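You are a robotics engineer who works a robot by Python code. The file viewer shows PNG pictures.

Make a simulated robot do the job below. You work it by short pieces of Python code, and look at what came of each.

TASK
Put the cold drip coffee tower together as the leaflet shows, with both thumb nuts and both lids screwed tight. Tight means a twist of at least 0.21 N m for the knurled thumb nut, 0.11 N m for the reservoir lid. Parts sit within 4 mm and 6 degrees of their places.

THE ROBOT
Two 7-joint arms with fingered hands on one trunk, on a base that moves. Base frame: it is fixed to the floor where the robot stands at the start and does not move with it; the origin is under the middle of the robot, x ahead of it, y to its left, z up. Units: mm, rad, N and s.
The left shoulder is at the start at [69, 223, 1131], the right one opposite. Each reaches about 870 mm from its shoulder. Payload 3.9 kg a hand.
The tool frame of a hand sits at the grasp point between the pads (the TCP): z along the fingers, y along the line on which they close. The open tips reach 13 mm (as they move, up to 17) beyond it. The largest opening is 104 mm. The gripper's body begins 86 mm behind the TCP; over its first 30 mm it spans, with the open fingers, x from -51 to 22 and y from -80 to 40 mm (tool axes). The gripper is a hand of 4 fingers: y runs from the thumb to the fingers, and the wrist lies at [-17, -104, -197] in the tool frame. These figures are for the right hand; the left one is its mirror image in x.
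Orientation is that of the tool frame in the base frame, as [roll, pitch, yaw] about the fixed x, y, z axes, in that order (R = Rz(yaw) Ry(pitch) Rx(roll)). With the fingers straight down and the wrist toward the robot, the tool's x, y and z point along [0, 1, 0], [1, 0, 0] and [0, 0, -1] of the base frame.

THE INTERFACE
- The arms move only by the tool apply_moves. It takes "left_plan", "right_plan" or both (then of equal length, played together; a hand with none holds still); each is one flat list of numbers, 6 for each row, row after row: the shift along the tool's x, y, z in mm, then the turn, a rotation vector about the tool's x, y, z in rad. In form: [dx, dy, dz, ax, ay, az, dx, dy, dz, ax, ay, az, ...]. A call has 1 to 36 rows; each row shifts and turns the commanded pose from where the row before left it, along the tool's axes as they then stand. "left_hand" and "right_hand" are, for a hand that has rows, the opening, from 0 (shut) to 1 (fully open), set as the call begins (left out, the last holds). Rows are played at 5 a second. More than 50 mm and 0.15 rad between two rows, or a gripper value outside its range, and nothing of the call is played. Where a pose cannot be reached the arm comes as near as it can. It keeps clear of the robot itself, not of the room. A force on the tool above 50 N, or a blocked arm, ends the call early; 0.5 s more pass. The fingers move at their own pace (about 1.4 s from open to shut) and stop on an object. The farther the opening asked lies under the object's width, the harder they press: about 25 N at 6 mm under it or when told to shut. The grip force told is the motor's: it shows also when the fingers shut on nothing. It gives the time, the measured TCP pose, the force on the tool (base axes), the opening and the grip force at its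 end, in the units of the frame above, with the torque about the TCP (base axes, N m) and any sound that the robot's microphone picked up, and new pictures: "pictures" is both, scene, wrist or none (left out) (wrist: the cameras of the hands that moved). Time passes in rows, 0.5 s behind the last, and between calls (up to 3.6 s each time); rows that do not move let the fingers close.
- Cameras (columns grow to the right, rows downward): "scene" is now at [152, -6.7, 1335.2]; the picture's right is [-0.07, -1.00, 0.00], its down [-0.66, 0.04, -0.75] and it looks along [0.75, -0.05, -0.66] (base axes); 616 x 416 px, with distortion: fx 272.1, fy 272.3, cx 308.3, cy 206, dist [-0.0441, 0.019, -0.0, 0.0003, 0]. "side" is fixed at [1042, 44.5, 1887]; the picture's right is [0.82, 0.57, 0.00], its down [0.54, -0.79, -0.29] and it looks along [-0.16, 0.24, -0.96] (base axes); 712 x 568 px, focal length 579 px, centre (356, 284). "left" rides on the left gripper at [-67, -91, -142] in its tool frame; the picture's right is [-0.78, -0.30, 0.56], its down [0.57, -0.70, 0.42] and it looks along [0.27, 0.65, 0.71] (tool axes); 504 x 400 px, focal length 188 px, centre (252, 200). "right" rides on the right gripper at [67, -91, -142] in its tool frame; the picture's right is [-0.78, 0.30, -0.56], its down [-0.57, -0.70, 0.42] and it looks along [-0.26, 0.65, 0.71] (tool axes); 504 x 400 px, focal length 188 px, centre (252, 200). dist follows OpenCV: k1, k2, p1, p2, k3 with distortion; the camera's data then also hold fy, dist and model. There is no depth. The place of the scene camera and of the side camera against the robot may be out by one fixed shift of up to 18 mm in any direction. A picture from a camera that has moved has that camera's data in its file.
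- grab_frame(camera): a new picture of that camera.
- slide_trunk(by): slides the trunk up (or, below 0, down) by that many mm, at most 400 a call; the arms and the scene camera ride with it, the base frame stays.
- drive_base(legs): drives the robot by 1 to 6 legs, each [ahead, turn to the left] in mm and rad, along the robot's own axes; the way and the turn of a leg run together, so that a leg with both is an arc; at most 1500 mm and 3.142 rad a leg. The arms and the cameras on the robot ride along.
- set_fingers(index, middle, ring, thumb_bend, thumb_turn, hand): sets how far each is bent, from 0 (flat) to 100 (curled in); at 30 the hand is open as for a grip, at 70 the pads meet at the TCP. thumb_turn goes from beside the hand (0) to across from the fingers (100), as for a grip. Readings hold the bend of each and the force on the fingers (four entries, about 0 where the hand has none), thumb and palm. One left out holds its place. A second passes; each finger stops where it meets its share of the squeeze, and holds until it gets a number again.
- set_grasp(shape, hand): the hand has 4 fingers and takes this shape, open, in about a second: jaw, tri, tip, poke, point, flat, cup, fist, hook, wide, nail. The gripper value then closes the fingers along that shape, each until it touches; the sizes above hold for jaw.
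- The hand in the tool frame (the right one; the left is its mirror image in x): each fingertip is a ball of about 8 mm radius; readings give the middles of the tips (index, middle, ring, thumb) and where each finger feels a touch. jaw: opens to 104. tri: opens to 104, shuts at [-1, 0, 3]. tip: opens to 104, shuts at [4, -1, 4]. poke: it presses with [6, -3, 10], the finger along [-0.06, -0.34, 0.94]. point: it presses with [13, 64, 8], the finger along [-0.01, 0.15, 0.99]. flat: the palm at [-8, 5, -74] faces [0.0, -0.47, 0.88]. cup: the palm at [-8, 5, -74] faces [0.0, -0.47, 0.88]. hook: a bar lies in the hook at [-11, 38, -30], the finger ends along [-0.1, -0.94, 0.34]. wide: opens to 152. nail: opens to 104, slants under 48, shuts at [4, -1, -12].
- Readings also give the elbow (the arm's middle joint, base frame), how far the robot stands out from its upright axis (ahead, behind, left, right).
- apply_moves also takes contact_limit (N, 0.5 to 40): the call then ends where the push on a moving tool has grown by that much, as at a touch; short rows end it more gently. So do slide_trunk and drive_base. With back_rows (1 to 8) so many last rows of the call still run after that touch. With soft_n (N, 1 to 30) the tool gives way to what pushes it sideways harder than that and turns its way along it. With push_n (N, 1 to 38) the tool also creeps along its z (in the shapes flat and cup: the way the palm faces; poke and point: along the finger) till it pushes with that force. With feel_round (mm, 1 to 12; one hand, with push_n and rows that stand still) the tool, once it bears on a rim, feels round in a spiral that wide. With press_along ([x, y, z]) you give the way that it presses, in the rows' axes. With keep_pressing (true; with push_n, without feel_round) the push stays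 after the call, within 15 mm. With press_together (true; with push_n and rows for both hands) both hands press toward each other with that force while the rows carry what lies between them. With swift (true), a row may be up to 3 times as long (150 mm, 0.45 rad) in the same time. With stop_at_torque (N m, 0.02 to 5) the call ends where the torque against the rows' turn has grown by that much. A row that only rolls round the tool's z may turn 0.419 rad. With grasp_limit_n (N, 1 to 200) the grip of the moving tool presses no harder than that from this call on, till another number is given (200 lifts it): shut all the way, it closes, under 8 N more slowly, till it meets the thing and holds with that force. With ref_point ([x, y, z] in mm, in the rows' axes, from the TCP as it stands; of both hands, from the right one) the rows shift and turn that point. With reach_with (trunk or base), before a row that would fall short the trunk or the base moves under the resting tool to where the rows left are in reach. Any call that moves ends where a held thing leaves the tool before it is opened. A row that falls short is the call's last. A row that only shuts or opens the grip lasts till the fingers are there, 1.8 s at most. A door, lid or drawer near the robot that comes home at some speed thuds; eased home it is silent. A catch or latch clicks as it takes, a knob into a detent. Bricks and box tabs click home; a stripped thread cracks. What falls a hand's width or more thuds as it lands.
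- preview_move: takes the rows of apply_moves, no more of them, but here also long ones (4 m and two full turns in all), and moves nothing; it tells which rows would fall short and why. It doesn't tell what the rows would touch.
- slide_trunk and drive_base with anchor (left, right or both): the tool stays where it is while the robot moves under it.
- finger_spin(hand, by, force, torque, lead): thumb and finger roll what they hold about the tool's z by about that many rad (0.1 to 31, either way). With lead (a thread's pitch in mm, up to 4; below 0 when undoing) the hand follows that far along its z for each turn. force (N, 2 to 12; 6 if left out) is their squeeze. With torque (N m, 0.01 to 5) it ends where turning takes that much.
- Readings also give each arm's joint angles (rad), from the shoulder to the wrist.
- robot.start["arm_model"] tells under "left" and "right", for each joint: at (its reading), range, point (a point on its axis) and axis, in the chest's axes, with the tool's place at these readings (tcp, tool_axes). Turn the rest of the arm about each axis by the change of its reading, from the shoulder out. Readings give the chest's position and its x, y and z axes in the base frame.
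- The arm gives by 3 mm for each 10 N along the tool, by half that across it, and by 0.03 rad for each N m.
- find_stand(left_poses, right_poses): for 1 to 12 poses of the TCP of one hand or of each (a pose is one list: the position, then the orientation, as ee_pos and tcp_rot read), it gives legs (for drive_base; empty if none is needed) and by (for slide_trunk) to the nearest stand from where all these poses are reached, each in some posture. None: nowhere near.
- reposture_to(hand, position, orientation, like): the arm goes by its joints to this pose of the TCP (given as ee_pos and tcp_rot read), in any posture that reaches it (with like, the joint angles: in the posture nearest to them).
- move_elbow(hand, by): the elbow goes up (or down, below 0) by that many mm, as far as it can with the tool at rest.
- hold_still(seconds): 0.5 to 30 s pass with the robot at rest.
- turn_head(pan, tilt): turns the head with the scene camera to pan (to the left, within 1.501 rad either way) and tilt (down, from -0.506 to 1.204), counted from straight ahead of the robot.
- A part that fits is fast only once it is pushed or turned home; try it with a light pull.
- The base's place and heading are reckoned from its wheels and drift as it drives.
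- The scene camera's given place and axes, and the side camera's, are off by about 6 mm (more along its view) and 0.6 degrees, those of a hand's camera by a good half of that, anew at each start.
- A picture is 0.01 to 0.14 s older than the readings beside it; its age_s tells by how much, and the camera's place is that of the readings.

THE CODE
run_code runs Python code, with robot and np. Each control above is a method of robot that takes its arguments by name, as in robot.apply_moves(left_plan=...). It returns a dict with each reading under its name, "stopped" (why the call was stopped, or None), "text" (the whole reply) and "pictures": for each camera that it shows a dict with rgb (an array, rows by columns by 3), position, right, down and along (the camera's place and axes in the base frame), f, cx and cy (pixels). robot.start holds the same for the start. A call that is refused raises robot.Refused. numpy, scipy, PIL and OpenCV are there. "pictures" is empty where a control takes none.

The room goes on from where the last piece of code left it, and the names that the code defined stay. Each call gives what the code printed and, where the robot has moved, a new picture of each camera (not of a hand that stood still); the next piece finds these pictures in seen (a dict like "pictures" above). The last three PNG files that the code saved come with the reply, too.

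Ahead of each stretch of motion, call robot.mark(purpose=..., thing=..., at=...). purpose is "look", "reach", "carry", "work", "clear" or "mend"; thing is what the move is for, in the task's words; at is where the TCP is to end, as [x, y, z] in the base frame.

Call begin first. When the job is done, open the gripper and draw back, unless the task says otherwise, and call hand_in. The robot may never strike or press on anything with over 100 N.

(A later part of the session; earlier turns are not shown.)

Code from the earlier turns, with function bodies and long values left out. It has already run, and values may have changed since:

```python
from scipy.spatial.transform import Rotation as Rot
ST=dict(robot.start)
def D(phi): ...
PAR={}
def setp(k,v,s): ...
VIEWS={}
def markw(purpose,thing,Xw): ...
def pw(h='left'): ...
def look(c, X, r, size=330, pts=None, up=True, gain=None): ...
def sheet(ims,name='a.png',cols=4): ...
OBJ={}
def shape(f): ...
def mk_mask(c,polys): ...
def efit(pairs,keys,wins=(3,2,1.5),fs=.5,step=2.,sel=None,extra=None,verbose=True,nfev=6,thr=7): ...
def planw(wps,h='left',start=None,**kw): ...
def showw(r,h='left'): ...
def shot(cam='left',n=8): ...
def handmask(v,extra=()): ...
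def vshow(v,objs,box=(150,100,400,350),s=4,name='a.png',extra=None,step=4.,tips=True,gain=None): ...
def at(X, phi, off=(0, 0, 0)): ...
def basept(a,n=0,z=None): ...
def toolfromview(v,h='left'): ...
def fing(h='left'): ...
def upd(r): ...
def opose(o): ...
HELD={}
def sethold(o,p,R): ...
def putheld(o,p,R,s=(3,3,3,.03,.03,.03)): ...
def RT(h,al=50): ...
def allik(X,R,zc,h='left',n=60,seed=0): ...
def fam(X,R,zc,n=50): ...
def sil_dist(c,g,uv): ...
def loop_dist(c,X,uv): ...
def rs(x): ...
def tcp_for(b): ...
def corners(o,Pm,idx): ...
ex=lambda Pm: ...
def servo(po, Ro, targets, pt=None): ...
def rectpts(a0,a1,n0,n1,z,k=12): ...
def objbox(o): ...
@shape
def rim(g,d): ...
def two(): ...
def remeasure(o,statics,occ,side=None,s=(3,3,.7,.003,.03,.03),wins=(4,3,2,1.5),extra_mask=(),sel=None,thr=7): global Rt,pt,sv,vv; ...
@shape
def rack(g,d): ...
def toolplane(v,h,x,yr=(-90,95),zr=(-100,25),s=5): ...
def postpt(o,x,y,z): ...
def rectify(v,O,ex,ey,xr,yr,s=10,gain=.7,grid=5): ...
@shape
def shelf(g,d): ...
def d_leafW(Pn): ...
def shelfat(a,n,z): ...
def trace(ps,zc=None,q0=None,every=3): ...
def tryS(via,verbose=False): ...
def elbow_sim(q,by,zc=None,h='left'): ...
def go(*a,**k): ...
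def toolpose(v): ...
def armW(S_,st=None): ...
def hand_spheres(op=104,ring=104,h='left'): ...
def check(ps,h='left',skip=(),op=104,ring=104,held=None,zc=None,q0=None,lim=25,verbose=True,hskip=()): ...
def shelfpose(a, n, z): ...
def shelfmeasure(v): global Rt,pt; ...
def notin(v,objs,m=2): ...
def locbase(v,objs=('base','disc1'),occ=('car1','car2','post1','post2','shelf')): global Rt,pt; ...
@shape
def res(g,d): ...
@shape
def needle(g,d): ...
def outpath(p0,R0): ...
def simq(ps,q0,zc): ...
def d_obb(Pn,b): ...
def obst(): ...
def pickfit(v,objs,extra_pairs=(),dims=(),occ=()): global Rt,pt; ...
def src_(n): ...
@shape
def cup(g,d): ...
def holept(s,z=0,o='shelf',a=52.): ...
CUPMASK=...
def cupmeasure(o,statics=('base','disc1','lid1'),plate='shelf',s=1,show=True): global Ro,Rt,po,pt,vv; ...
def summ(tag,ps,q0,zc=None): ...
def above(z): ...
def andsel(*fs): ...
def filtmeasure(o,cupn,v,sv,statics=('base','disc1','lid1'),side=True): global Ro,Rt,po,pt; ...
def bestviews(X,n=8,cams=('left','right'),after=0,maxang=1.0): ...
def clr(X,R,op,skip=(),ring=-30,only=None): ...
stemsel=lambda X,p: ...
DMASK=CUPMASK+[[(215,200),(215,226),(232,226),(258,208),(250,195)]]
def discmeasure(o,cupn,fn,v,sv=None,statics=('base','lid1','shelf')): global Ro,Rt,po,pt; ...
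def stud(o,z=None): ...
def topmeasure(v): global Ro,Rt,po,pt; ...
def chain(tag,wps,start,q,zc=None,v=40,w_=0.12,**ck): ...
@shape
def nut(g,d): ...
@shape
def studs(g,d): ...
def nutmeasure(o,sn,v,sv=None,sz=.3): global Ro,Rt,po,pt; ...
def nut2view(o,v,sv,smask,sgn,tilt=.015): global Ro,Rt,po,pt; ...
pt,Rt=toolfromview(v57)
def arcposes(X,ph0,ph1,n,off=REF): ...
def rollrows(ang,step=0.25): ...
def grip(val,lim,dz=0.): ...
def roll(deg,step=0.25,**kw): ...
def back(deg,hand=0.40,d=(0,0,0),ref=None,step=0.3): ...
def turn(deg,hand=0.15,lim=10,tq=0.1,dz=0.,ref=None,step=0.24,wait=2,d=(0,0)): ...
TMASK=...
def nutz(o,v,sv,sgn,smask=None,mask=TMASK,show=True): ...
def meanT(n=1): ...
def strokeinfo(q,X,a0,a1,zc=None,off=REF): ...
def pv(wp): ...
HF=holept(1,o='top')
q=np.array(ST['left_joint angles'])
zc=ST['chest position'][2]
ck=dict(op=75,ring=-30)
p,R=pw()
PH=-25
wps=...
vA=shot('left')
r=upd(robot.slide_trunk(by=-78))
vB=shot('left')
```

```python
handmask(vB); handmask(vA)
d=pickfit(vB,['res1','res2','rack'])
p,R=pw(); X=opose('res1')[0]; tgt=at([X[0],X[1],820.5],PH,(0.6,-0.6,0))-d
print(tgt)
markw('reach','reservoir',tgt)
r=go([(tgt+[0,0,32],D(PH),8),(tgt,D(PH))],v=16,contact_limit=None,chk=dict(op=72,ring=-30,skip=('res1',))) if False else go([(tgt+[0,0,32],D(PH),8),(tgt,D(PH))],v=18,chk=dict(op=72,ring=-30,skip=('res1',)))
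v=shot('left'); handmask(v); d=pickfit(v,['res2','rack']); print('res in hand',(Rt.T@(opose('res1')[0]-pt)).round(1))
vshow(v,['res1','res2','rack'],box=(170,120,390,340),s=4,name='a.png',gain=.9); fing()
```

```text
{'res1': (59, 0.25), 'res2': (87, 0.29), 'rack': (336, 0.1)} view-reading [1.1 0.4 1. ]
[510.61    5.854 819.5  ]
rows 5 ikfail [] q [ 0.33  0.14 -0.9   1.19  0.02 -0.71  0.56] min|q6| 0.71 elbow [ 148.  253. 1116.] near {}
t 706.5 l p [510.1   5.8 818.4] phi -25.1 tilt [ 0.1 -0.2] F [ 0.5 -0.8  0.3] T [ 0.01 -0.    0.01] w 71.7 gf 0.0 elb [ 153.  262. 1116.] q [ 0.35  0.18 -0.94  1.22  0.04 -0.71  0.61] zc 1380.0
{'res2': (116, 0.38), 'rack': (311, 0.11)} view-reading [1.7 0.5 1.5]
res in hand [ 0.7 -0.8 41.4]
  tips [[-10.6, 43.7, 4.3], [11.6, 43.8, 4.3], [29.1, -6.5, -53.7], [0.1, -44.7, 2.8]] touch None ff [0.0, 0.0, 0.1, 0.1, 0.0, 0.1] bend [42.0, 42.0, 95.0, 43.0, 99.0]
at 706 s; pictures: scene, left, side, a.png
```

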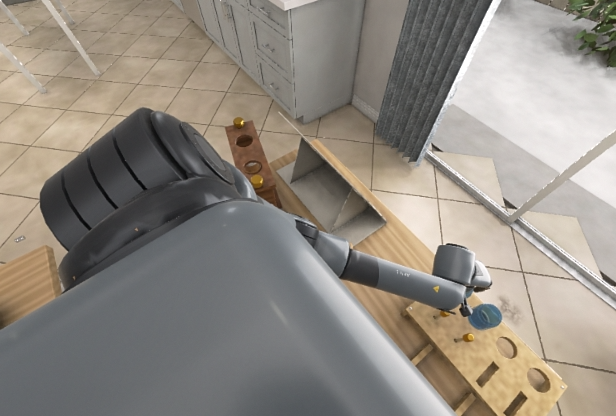

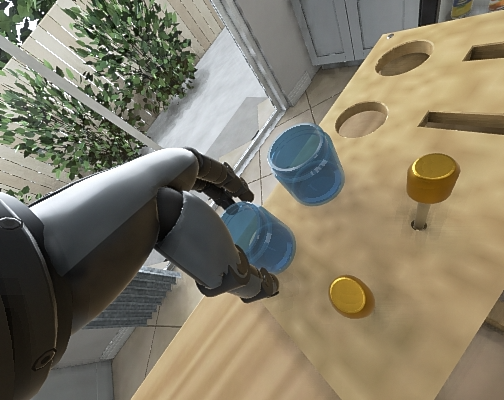

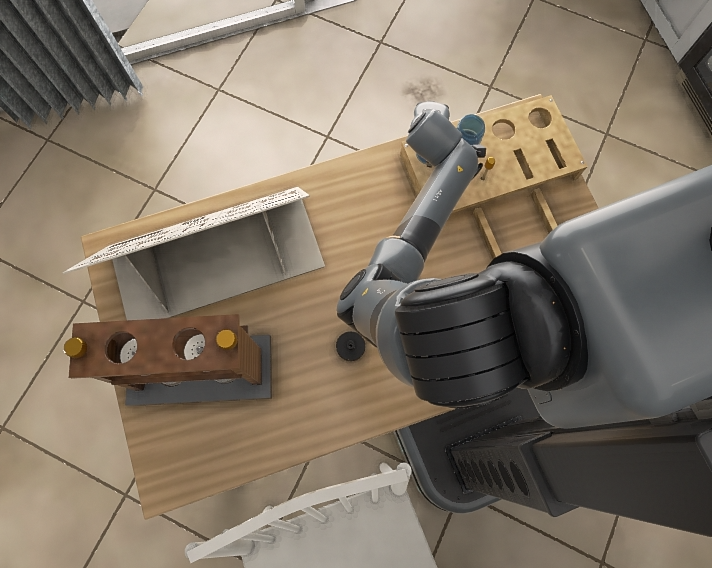

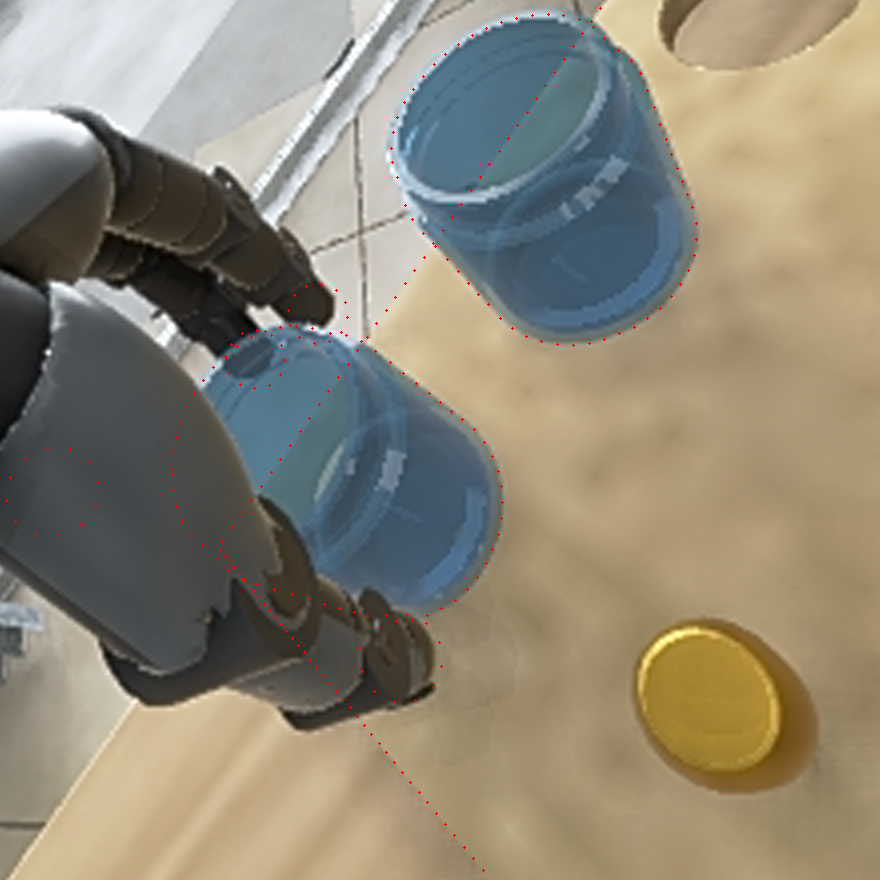

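```python
r=upd(robot.apply_moves(left_plan=[0.]*6*3,left_hand=0.44,grasp_limit_n=11)); showw(r); fing()
v=shot('left'); handmask(v); d=pickfit(v,['res2','rack']); sethold('res1',pt,Rt); print(HELD['res1'][0])
vshow(v,['res1','res2','rack'],box=(170,120,390,340),s=4,name='a.png',gain=.9)
```

```text
t 708.0 l p [509.9   6.2 818.7] phi -25.1 tilt [ 0.1 -0.2] F [-0.8  0.7  1. ] T [-0.    0.02 -0.04] w 49.8 gf 11.7 elb [ 153.  262. 1116.] q [ 0.35  0.18 -0.94  1.22  0.04 -0.71  0.61] zc 1380.0
  tips [[-9.8, 32.9, 4.3], [10.8, 34.1, 4.1], [30.1, -7.2, -62.1], [0.1, -32.8, 3.0]] touch [[-8.6, 27.9, 3.8], [9.8, 28.6, 3.5], None, [1.2, -27.5, 3.6]] ff [4.2, 5.2, 0.1, 0.0, 10.4, 0.1] bend [50.0, 50.0, 100.0, 51.0, 100.0]
{'res2': (116, 0.35), 'rack': (311, 0.11)} view-reading [1.7 0.5 1.4]
[ 0.469 -0.458 41.575]
at 708 s; pictures: scene, left, side, a.png
```

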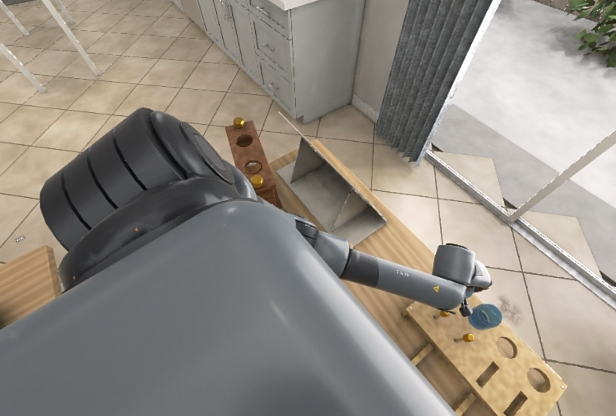

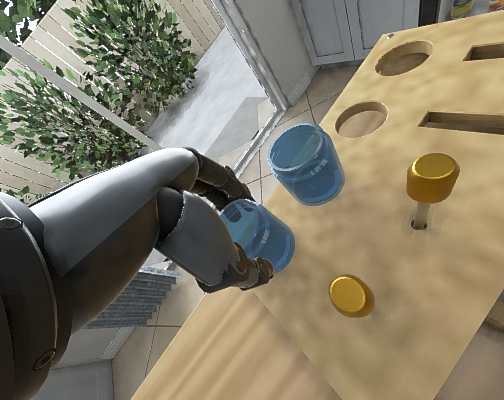

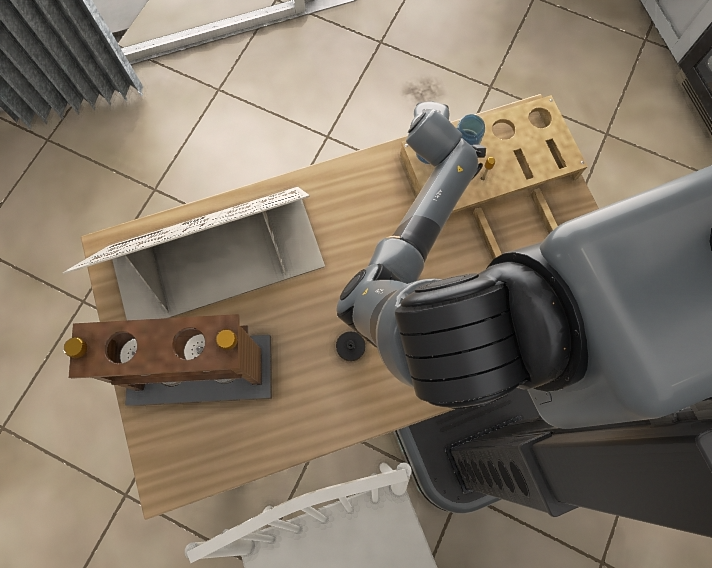

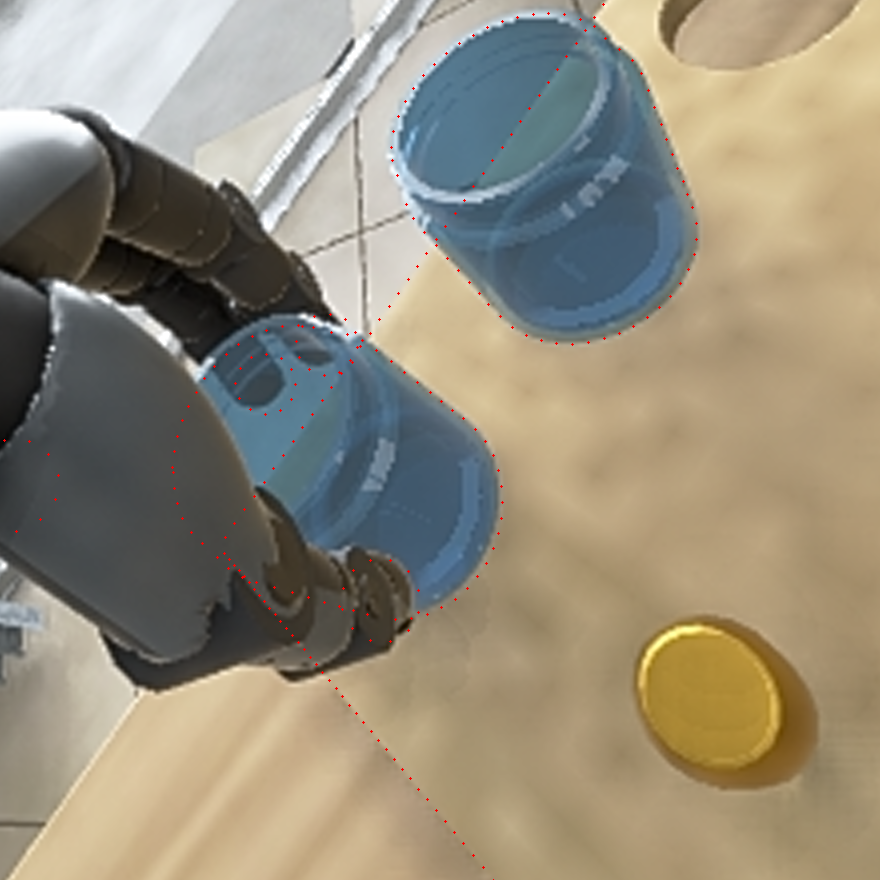

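```python
p,R=pw(); markw('carry','reservoir',HF+[0,0,42])
r=go([(p+[0,0,75],R)],v=14); fing()
v=shot('left'); vL1=v; s=shot('side'); handmask(v); d=pickfit(v,['res2','rack']); putheld('res1',pt,Rt)
vshow(v,['res1','res2','rack'],box=(190,160,350,320),s=6,name='a.png',gain=.9)
sheet([look(s,opose('res1')[0],60,400)],'b.png',1)
```

```text
t 710.4 l p [508.5   6.4 893.1] phi -25.1 tilt [ 0.1 -0.2] F [ 0.3  0.2 -0.4] T [-0.01  0.    0.03] w 49.8 gf 11.3 elb [ 154.  288. 1117.] q [ 0.35  0.26 -0.92  1.5   0.1  -0.94  0.58] zc 1379.7
  tips [[-9.8, 32.9, 4.3], [10.8, 34.1, 4.1], [29.6, -4.7, -63.4], [0.1, -32.8, 3.0]] touch [[-8.6, 27.8, 4.3], [10.0, 27.8, 3.5], None, [0.7, -26.9, 2.8]] ff [4.6, 5.3, 0.0, 0.0, 9.9, 0.1] bend [50.0, 50.0, 100.0, 51.0, 100.0]
{'res2': (82, 0.16), 'rack': (335, 0.08)} view-reading [ 2.4  0.  -0.3]
at 710 s; pictures: scene, left, side, a.png, b.png
```

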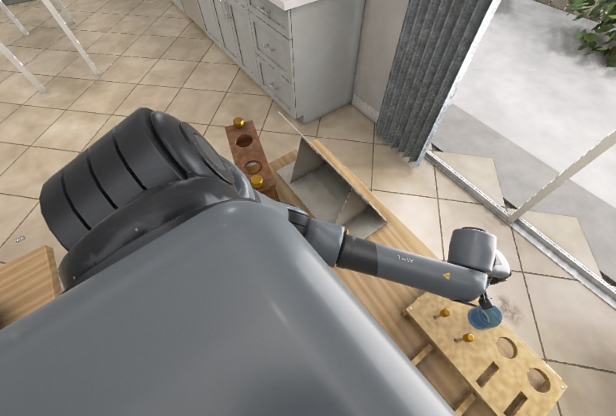

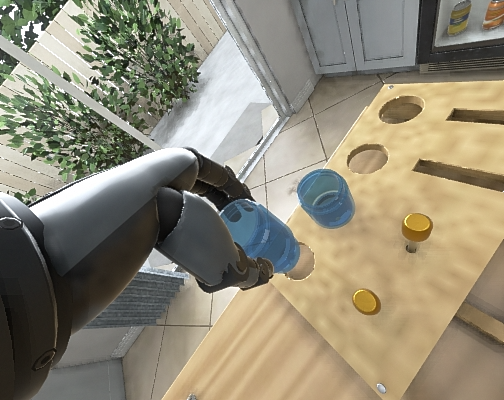

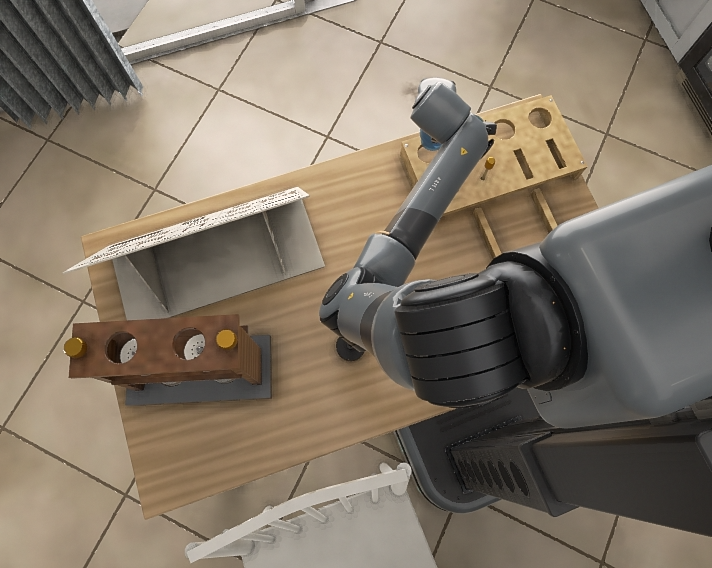

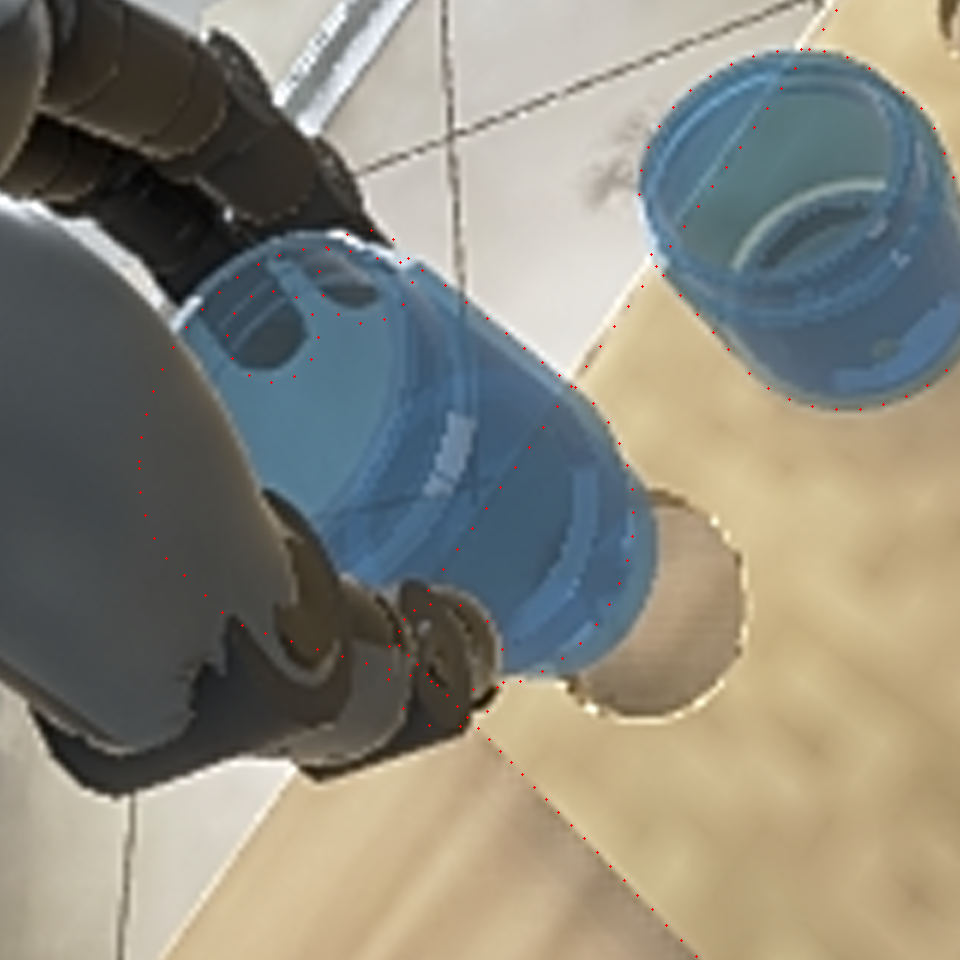

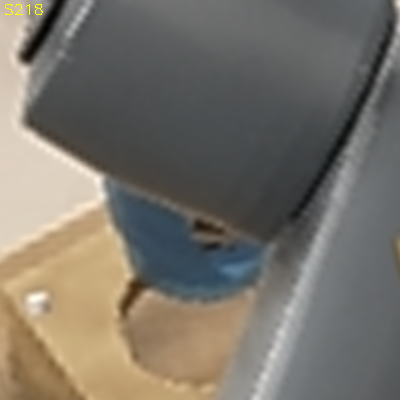

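```python
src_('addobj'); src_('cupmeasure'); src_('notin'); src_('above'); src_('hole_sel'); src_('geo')
@shape
def resf(g,d):
    r,H,rn,Hn=PAR['d_res']; rf,L=d; g.part(g.circ(r-1.5,H+2),g.circ(r,H),g.circ(r,1),g.circ(r-1,0)); g.part(g.circ(rn,H),g.circ(rn,Hn)); g.part(g.circ(rf,0),g.circ(rf,-L+1),g.circ(rf-1,-L))
OBJ['res1']='resf'; setp('d_resf',[23.5,21],[1,4])
RMASK=[[(0,180),(30,200),(130,156),(180,142),(200,147),(228,164),(246,182),(256,200),(250,200),(240,196),(228,201),(219,213),(226,226),(234,240),(245,252),(262,254),(275,263),(275,276),(268,284),(228,296),(198,294),(160,256),(74,334),(46,400),(0,400)]]
mk_mask(VIEWS[vL1],RMASK)
putheld('res1',pt,Rt,s=(1.2,1.2,.7,.001,.03,.03))
st=efit([(vL1,'res1')],['o_res1','d_resf'],wins=(3,2,1.5,1.2),fs=.4,verbose=2); print(st)
po,Ro=opose('res1'); print('in hand',(Rt.T@(po-pt)).round(2),np.degrees(Rt.T@Ro[:,2]).round(1))
vshow(vL1,['res1'],box=(200,180,320,300),s=8,name='a.png',gain=.9,step=2.5,tips=False)
```

```text
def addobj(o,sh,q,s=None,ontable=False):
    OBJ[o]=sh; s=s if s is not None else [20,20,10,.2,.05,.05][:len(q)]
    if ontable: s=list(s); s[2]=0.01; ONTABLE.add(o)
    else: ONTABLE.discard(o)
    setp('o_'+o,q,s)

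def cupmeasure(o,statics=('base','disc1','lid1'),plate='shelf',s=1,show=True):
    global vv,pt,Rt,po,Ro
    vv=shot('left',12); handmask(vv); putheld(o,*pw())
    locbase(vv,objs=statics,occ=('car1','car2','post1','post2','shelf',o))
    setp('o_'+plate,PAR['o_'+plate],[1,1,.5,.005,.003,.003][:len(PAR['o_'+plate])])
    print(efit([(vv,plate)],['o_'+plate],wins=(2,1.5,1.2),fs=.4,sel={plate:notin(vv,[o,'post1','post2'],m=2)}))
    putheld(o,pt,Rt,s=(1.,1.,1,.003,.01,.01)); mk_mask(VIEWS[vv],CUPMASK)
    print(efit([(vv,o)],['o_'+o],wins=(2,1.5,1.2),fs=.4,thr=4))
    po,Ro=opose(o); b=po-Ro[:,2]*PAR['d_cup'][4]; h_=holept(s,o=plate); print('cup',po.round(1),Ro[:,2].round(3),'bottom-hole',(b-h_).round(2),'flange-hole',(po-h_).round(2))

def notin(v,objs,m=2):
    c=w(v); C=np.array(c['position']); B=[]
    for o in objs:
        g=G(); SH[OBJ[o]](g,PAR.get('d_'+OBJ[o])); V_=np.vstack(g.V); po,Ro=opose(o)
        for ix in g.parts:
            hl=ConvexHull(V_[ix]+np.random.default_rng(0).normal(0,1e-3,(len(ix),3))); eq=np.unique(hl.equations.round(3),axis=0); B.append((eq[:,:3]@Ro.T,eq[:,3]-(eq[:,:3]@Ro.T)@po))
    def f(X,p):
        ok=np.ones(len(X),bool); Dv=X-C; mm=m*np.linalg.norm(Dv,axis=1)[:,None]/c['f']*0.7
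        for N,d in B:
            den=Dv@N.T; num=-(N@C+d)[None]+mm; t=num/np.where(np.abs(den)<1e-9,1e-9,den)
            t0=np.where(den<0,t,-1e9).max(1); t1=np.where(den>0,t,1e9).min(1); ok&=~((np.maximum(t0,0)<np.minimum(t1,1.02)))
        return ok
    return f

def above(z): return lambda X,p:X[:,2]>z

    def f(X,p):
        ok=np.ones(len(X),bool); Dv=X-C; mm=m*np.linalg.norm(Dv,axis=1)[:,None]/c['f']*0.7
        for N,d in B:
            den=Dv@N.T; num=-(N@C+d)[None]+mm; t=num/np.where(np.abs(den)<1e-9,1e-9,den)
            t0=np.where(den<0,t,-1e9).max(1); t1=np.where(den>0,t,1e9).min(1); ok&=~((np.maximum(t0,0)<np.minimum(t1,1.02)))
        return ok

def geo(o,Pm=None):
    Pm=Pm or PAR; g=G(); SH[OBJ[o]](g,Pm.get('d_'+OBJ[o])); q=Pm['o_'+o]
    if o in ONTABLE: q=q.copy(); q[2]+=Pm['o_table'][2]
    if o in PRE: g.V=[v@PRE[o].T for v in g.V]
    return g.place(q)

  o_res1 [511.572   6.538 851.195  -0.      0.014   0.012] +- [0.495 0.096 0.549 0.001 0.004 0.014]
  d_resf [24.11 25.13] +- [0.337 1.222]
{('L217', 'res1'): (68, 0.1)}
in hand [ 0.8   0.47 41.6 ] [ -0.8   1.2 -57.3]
at 710 s; pictures: a.png
```

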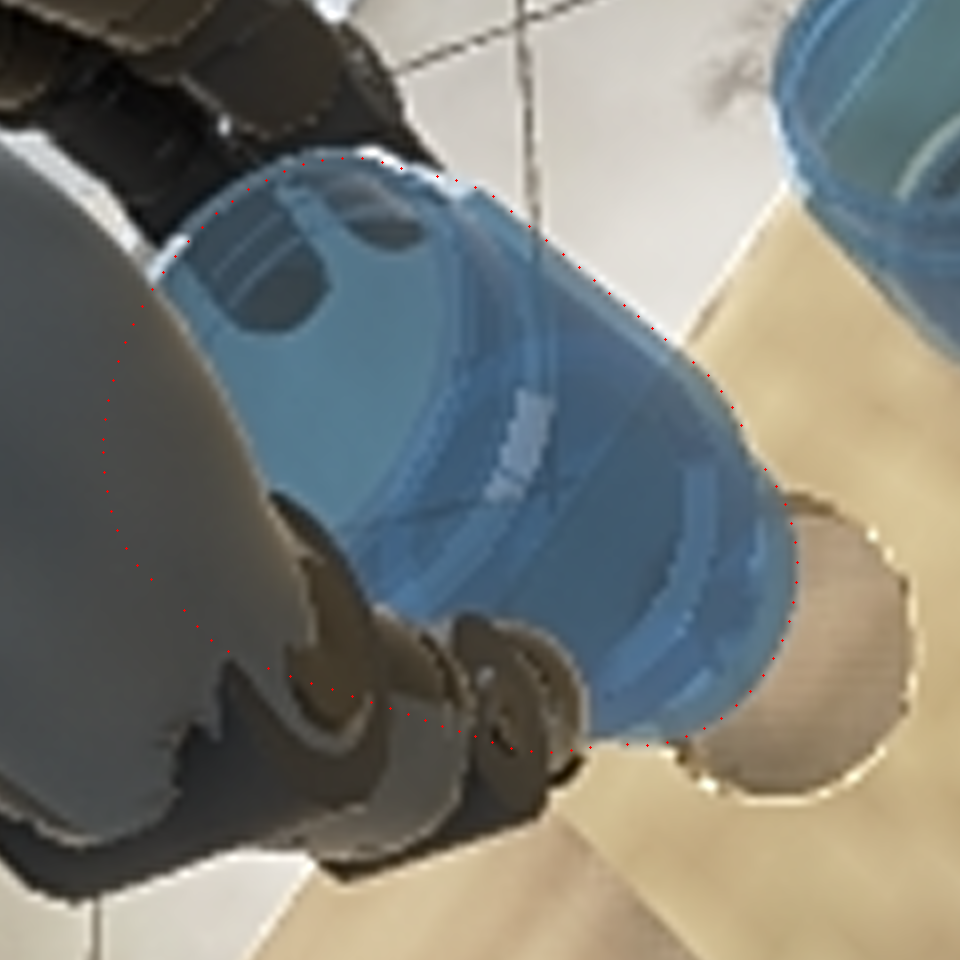

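```python
sethold('res1',pt,Rt); p,R=pw()
def heldsph(zs,rs): return (np.array([[0.6,0,z] for z in zs]),np.array(rs,float))
HR_=heldsph([-5,15,35,48],[29,29,29,27])
def carry_res(H_,o,ph=-16,hover=9):
    p,R=pw(); t,Ro=HELD[o]; Rf=D(ph); foot=t-Ro[:,2]*PAR['d_resf'][1]; tg=at(H_+[0,0,hover],Rf,foot)
    return tg,Rf
tg,Rf=carry_res(HF,'res1'); print(tg)
wps=[(np.array([485,75,985.]),D(-24)),(np.array([440,240,1095.]),D(-20)),(np.array([385,440,1112.]),D(-16)),(tg+[18,-10,30],Rf,20),(tg,Rf)]
go(wps,v=32,chk=dict(op=52,ring=-30,held=HR_,skip=('res1',),lim=40),dry=True)
```

```text
[ 244.884  642.128 1078.222]
rows 27 ikfail [] q [-0.61  0.84  0.82  1.82  1.52 -1.34 -0.79] min|q6| 0.97 elbow [-110.  451. 1238.] near {('held', 'top'): (1, 26), ('held', 'nut2'): (20, 26), ('held', 'post2_stud'): (34, 26), ('held', 'sF'): (33, 26), ('held', 'post2'): (40, 26)}
at 710 s; pictures: scene, side
```

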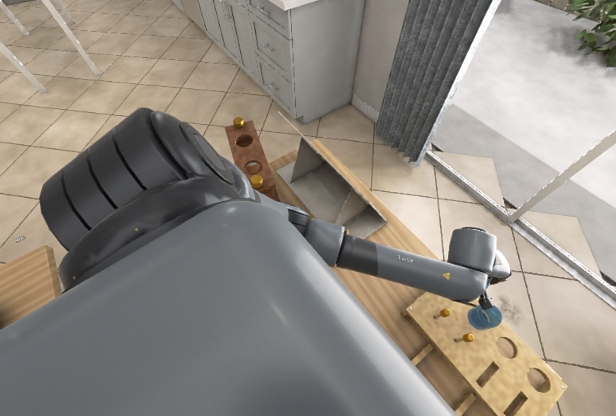

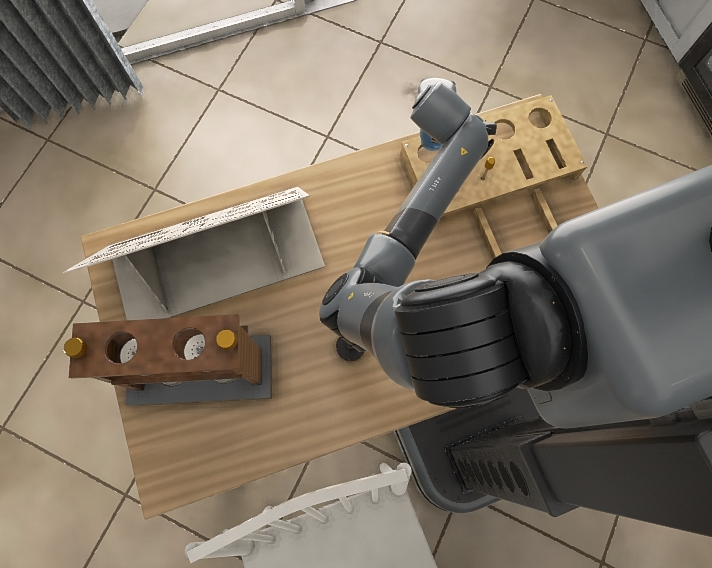

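```python
r=go(wps,v=32); fing()
def resmeasure(o,sgn,show=True):
    global vv,pt,Rt,po,Ro
    vv=shot('left',12); mk_mask(VIEWS[vv],RMASK); putheld(o,*pw())
    setp('v_'+vv,[1.0,-.4,-.2,-.001,.002,-.003],[2,2,1.5,.004,.004,.004])
    oth=[x for x in('res1','res2') if x!=o and PAR['o_'+x][2]>900]
    st=efit([(vv,'top'),(vv,'nut1'),(vv,'nut2')],['v_'+vv],wins=(4,3,2,1.5),fs=.4,sel={'top':notin(vv,[o,'nut1','nut2']+oth,m=3),'nut1':notin(vv,[o]+oth,m=3),'nut2':notin(vv,[o]+oth,m=3)},verbose=False); pt,Rt=toolfromview(vv)
    print(st,'view-reading',(pt-pw()[0]).round(1))
    putheld(o,pt,Rt,s=(.8,.8,.6,.001,.012,.012)); print(efit([(vv,o)],['o_'+o],wins=(2,1.5,1.2),fs=.4,verbose=False))
    po,Ro=opose(o); b=po-Ro[:,2]*PAR['d_resf'][1]; h_=holept(sgn,o='top'); print('in hand',(Rt.T@(po-pt)).round(2),'tilt',np.degrees(Ro[:2,2]).round(1),'foot-hole',(b-h_).round(2),'shoulder-hole',(po-h_).round(2))
    vshow(vv,[o,'top','nut1','nut2'],box=(200,170,360,330),s=6,name='a.png',gain=.8,step=2.5,tips=False)
resmeasure('res1',1)
```

```text
t 716.4 l p [ 245.8  640.7 1078.6] phi -15.6 tilt [0.  0.2] F [-0.6 -0.6 -0.6] T [ 0.    0.   -0.03] w 49.7 gf 10.8 elb [-109.  448. 1234.] q [-0.6   0.83  0.82  1.83  1.49 -1.35 -0.78] zc 1380.4
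  tips [[-9.8, 32.9, 4.3], [10.8, 34.1, 4.1], [30.0, -4.2, -65.5], [0.1, -32.8, 3.0]] touch [[-8.4, 27.8, 3.8], [10.2, 27.3, 3.8], None, [1.3, -26.7, 2.4]] ff [4.9, 5.3, 0.0, 0.0, 9.7, 0.0] bend [51.0, 50.0, 100.0, 50.0, 100.0]
{('L219', 'top'): (466, 0.22), ('L219', 'nut1'): (66, 0.27)} view-reading [ 2.4 -0.3 -1.4]
{('L219', 'res1'): (67, 0.15)}
in hand [ 0.72  0.56 41.44] tilt [ 2.2 -1.1] foot-hole [ 2.49 -1.78  8.11] shoulder-hole [ 3.47 -2.25 33.21]
at 716 s; pictures: scene, left, side, a.png
```

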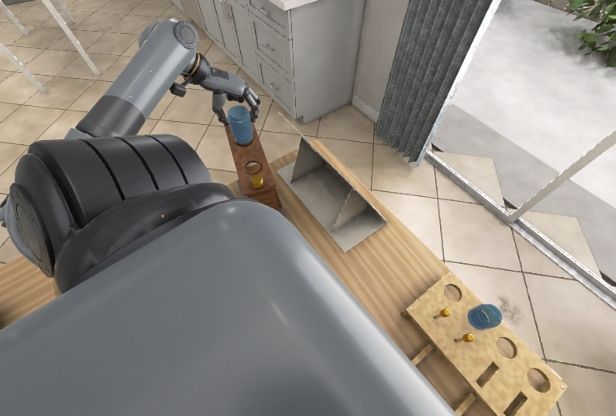

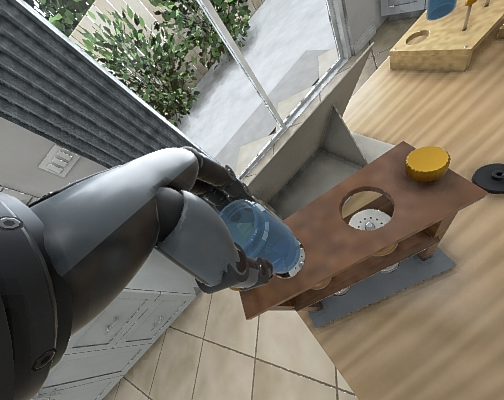

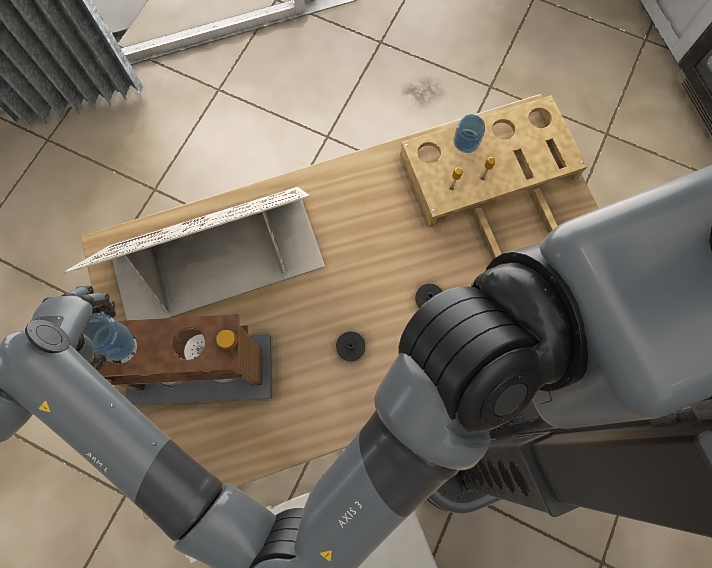

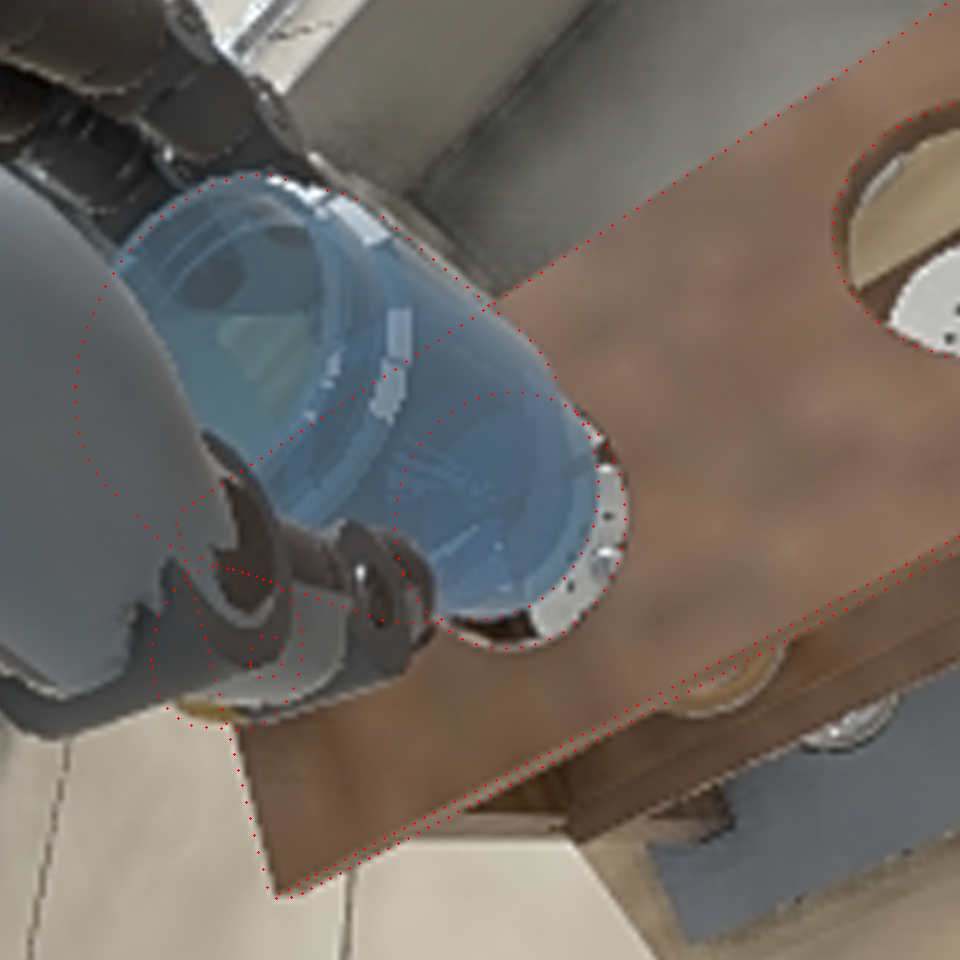

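```python
s=shot('side'); c=shot('scene')
a=vshow(s,['res1','top','nut1'],box=(70,295,170,395),s=7,name=None,step=2.5,gain=.8)
b=vshow(c,['res1','top','nut1'],box=(205,95,305,195),s=7,name=None,step=2.5,gain=.8)
sheet([a,b],'b.png',2)
```

```text
at 716 s; pictures: b.png
```

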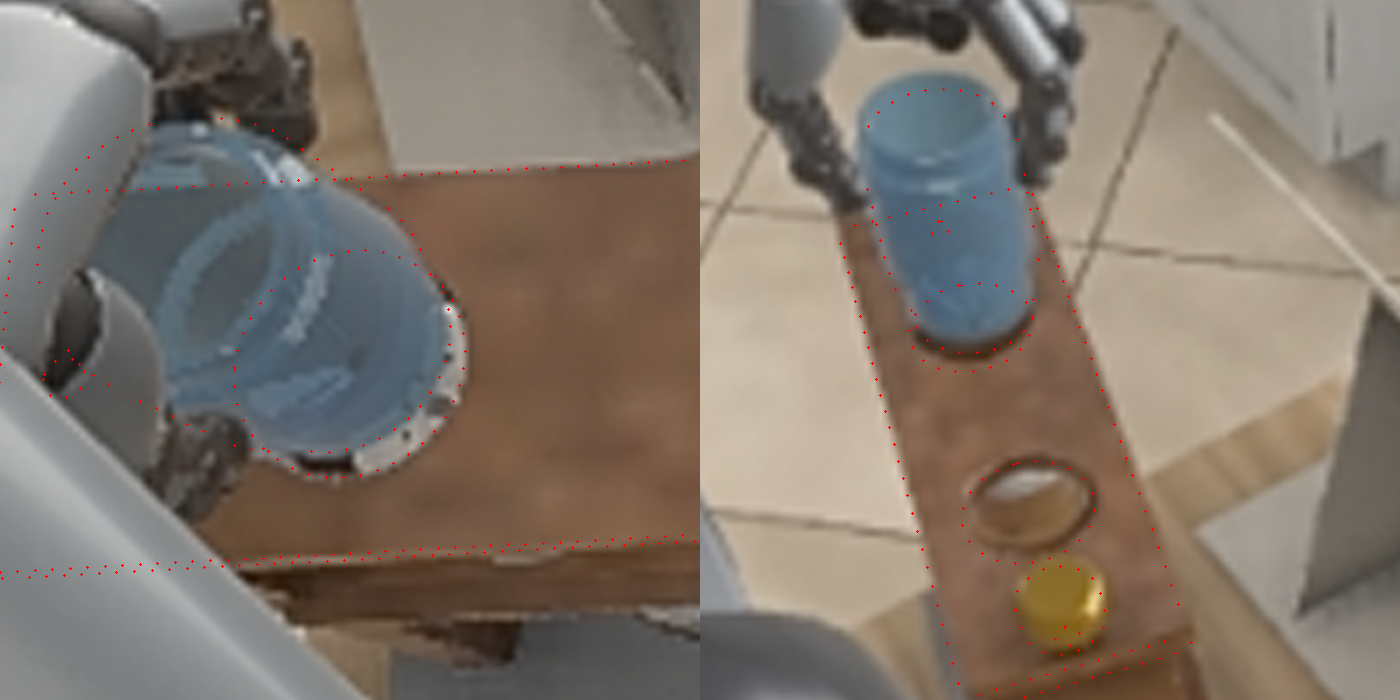

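```python
def insert_res(o,sgn,bias=(0,0),frac=0.8):
    h_=holept(sgn,o='top')+np.r_[bias,0]; L=PAR['d_resf'][1]; po,Ro=opose(o)
    ax=np.cross(Ro[:,2],[0,0,1.]); Rn=Rot.from_rotvec(ax*frac).as_matrix()@Ro
    wp=servo(po,Ro,[(h_+[0,0,4]+Rn[:,2]*L,Rn)],pt)
    return wp
wp=insert_res('res1',1,bias=(0.4,0)); print(wp[0][0]-pw()[0])
p1,R1_=wp[0]
rows,_=planw([(p1,R1_)],v=3,w=0.015,n=2,ease=False); rows+= [x for _ in range(8) for x in list(R1_.T@np.array([0,0,-4.]))+[0,0,0]]
r=upd(robot.apply_moves(left_plan=[float(x) for x in rows],contact_limit=2.8)); showw(r); fing()
resmeasure('res1',1)
```

```text
[-4.167  2.786 -4.115]
t 718.7 l p [ 240.8  643.2 1043.2] phi -15.7 tilt [ 2.  -0.7] F [ 0.3  0.4 -0.7] T [0.03 0.02 0.01] w 49.7 gf 11.2 elb [-105.  436. 1222.] q [-0.58  0.77  0.79  1.77  1.49 -1.31 -0.87] zc 1380.4
  tips [[-9.8, 32.9, 4.3], [10.8, 34.1, 4.1], [30.0, -4.2, -65.5], [0.1, -32.8, 3.0]] touch [[-8.0, 28.1, 3.6], [9.6, 28.4, 3.4], None, [0.7, -26.2, 2.8]] ff [4.9, 5.4, 0.0, 0.0, 9.7, 0.0] bend [50.0, 50.0, 100.0, 51.0, 100.0]
{('L222', 'top'): (485, 0.17), ('L222', 'nut1'): (76, 0.34)} view-reading [ 2.7 -0.7 -2.2]
{('L222', 'res1'): (43, 0.26)}
in hand [ 1.17  0.65 41.74] tilt [-0.5 -0.1] foot-hole [  0.69  -0.5  -28.35] shoulder-hole [ 0.47 -0.54 -3.22]
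at 719 s; pictures: scene, left, side, a.png
```

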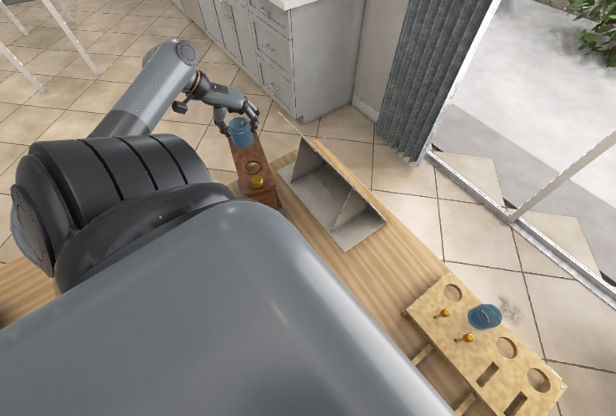

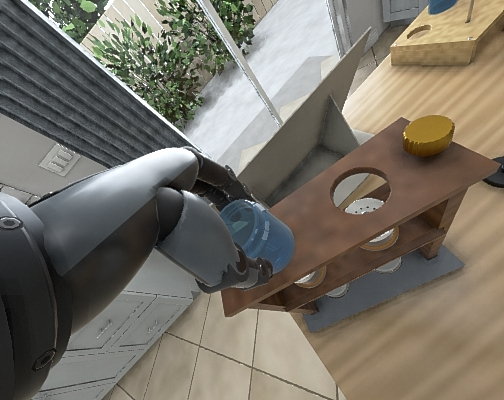

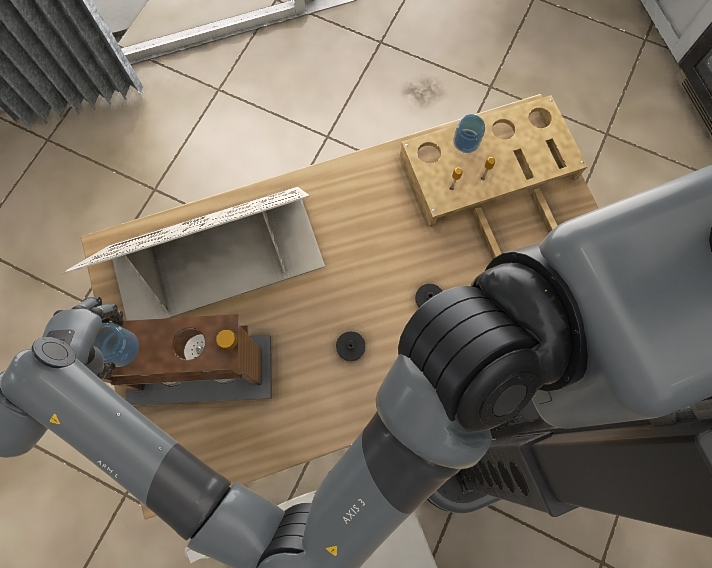

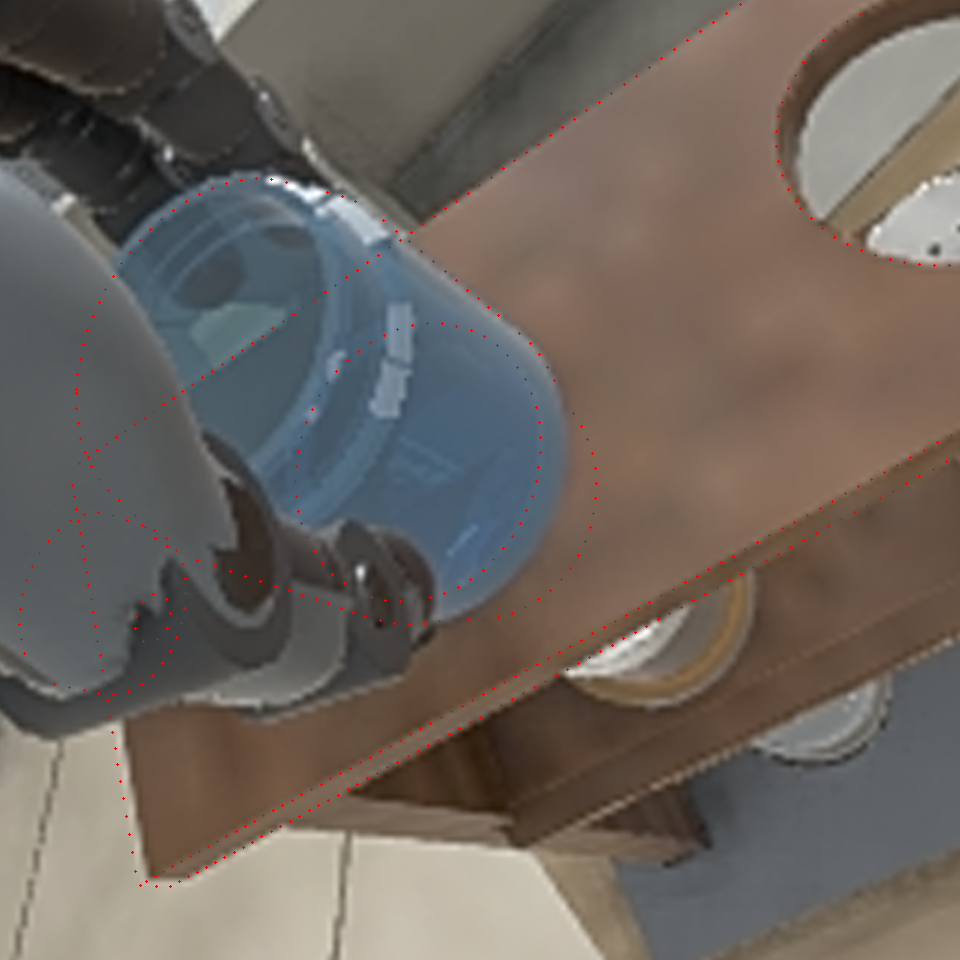

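```python
p,R=pw(); dz=list(R.T@np.array([0,0,-1.5]))
r=upd(robot.apply_moves(left_plan=[float(x) for _ in range(5) for x in dz+[0,0,0]],contact_limit=3.0)); showw(r); fing()
resmeasure('res1',1)
```

```text
t 720.0 l p [ 241.9  644.4 1041.4] phi -15.8 tilt [ 1.9 -0.8] F [0.6 0.7 0.4] T [ 0.    0.   -0.02] w 49.7 gf 10.6 elb [-105.  438. 1217.] q [-0.57  0.77  0.78  1.76  1.49 -1.31 -0.88] zc 1380.4
   > stopped in row 4 (left hand): the force on the tool changed by as much as was asked; the commanded pose now lies on the row's line, as far along as the tool got
  tips [[-9.8, 32.9, 4.3], [10.8, 34.1, 4.1], [30.0, -4.2, -65.5], [0.1, -32.8, 3.0]] touch [[-8.5, 28.8, 4.1], [9.9, 27.0, 3.7], None, [0.5, -27.2, 3.6]] ff [5.0, 5.6, 0.0, 0.0, 9.8, 0.0] bend [50.0, 50.0, 100.0, 50.0, 100.0]
{('L223', 'top'): (494, 0.17), ('L223', 'nut1'): (75, 0.33)} view-reading [ 1.8 -2.2 -1.7]
{('L223', 'res1'): (43, 0.18)}
in hand [ 1.44  0.63 41.68] tilt [-0.6 -0.2] foot-hole [  1.02  -0.46 -29.57] shoulder-hole [ 0.74 -0.54 -4.44]
at 720 s; pictures: scene, side, a.png
```

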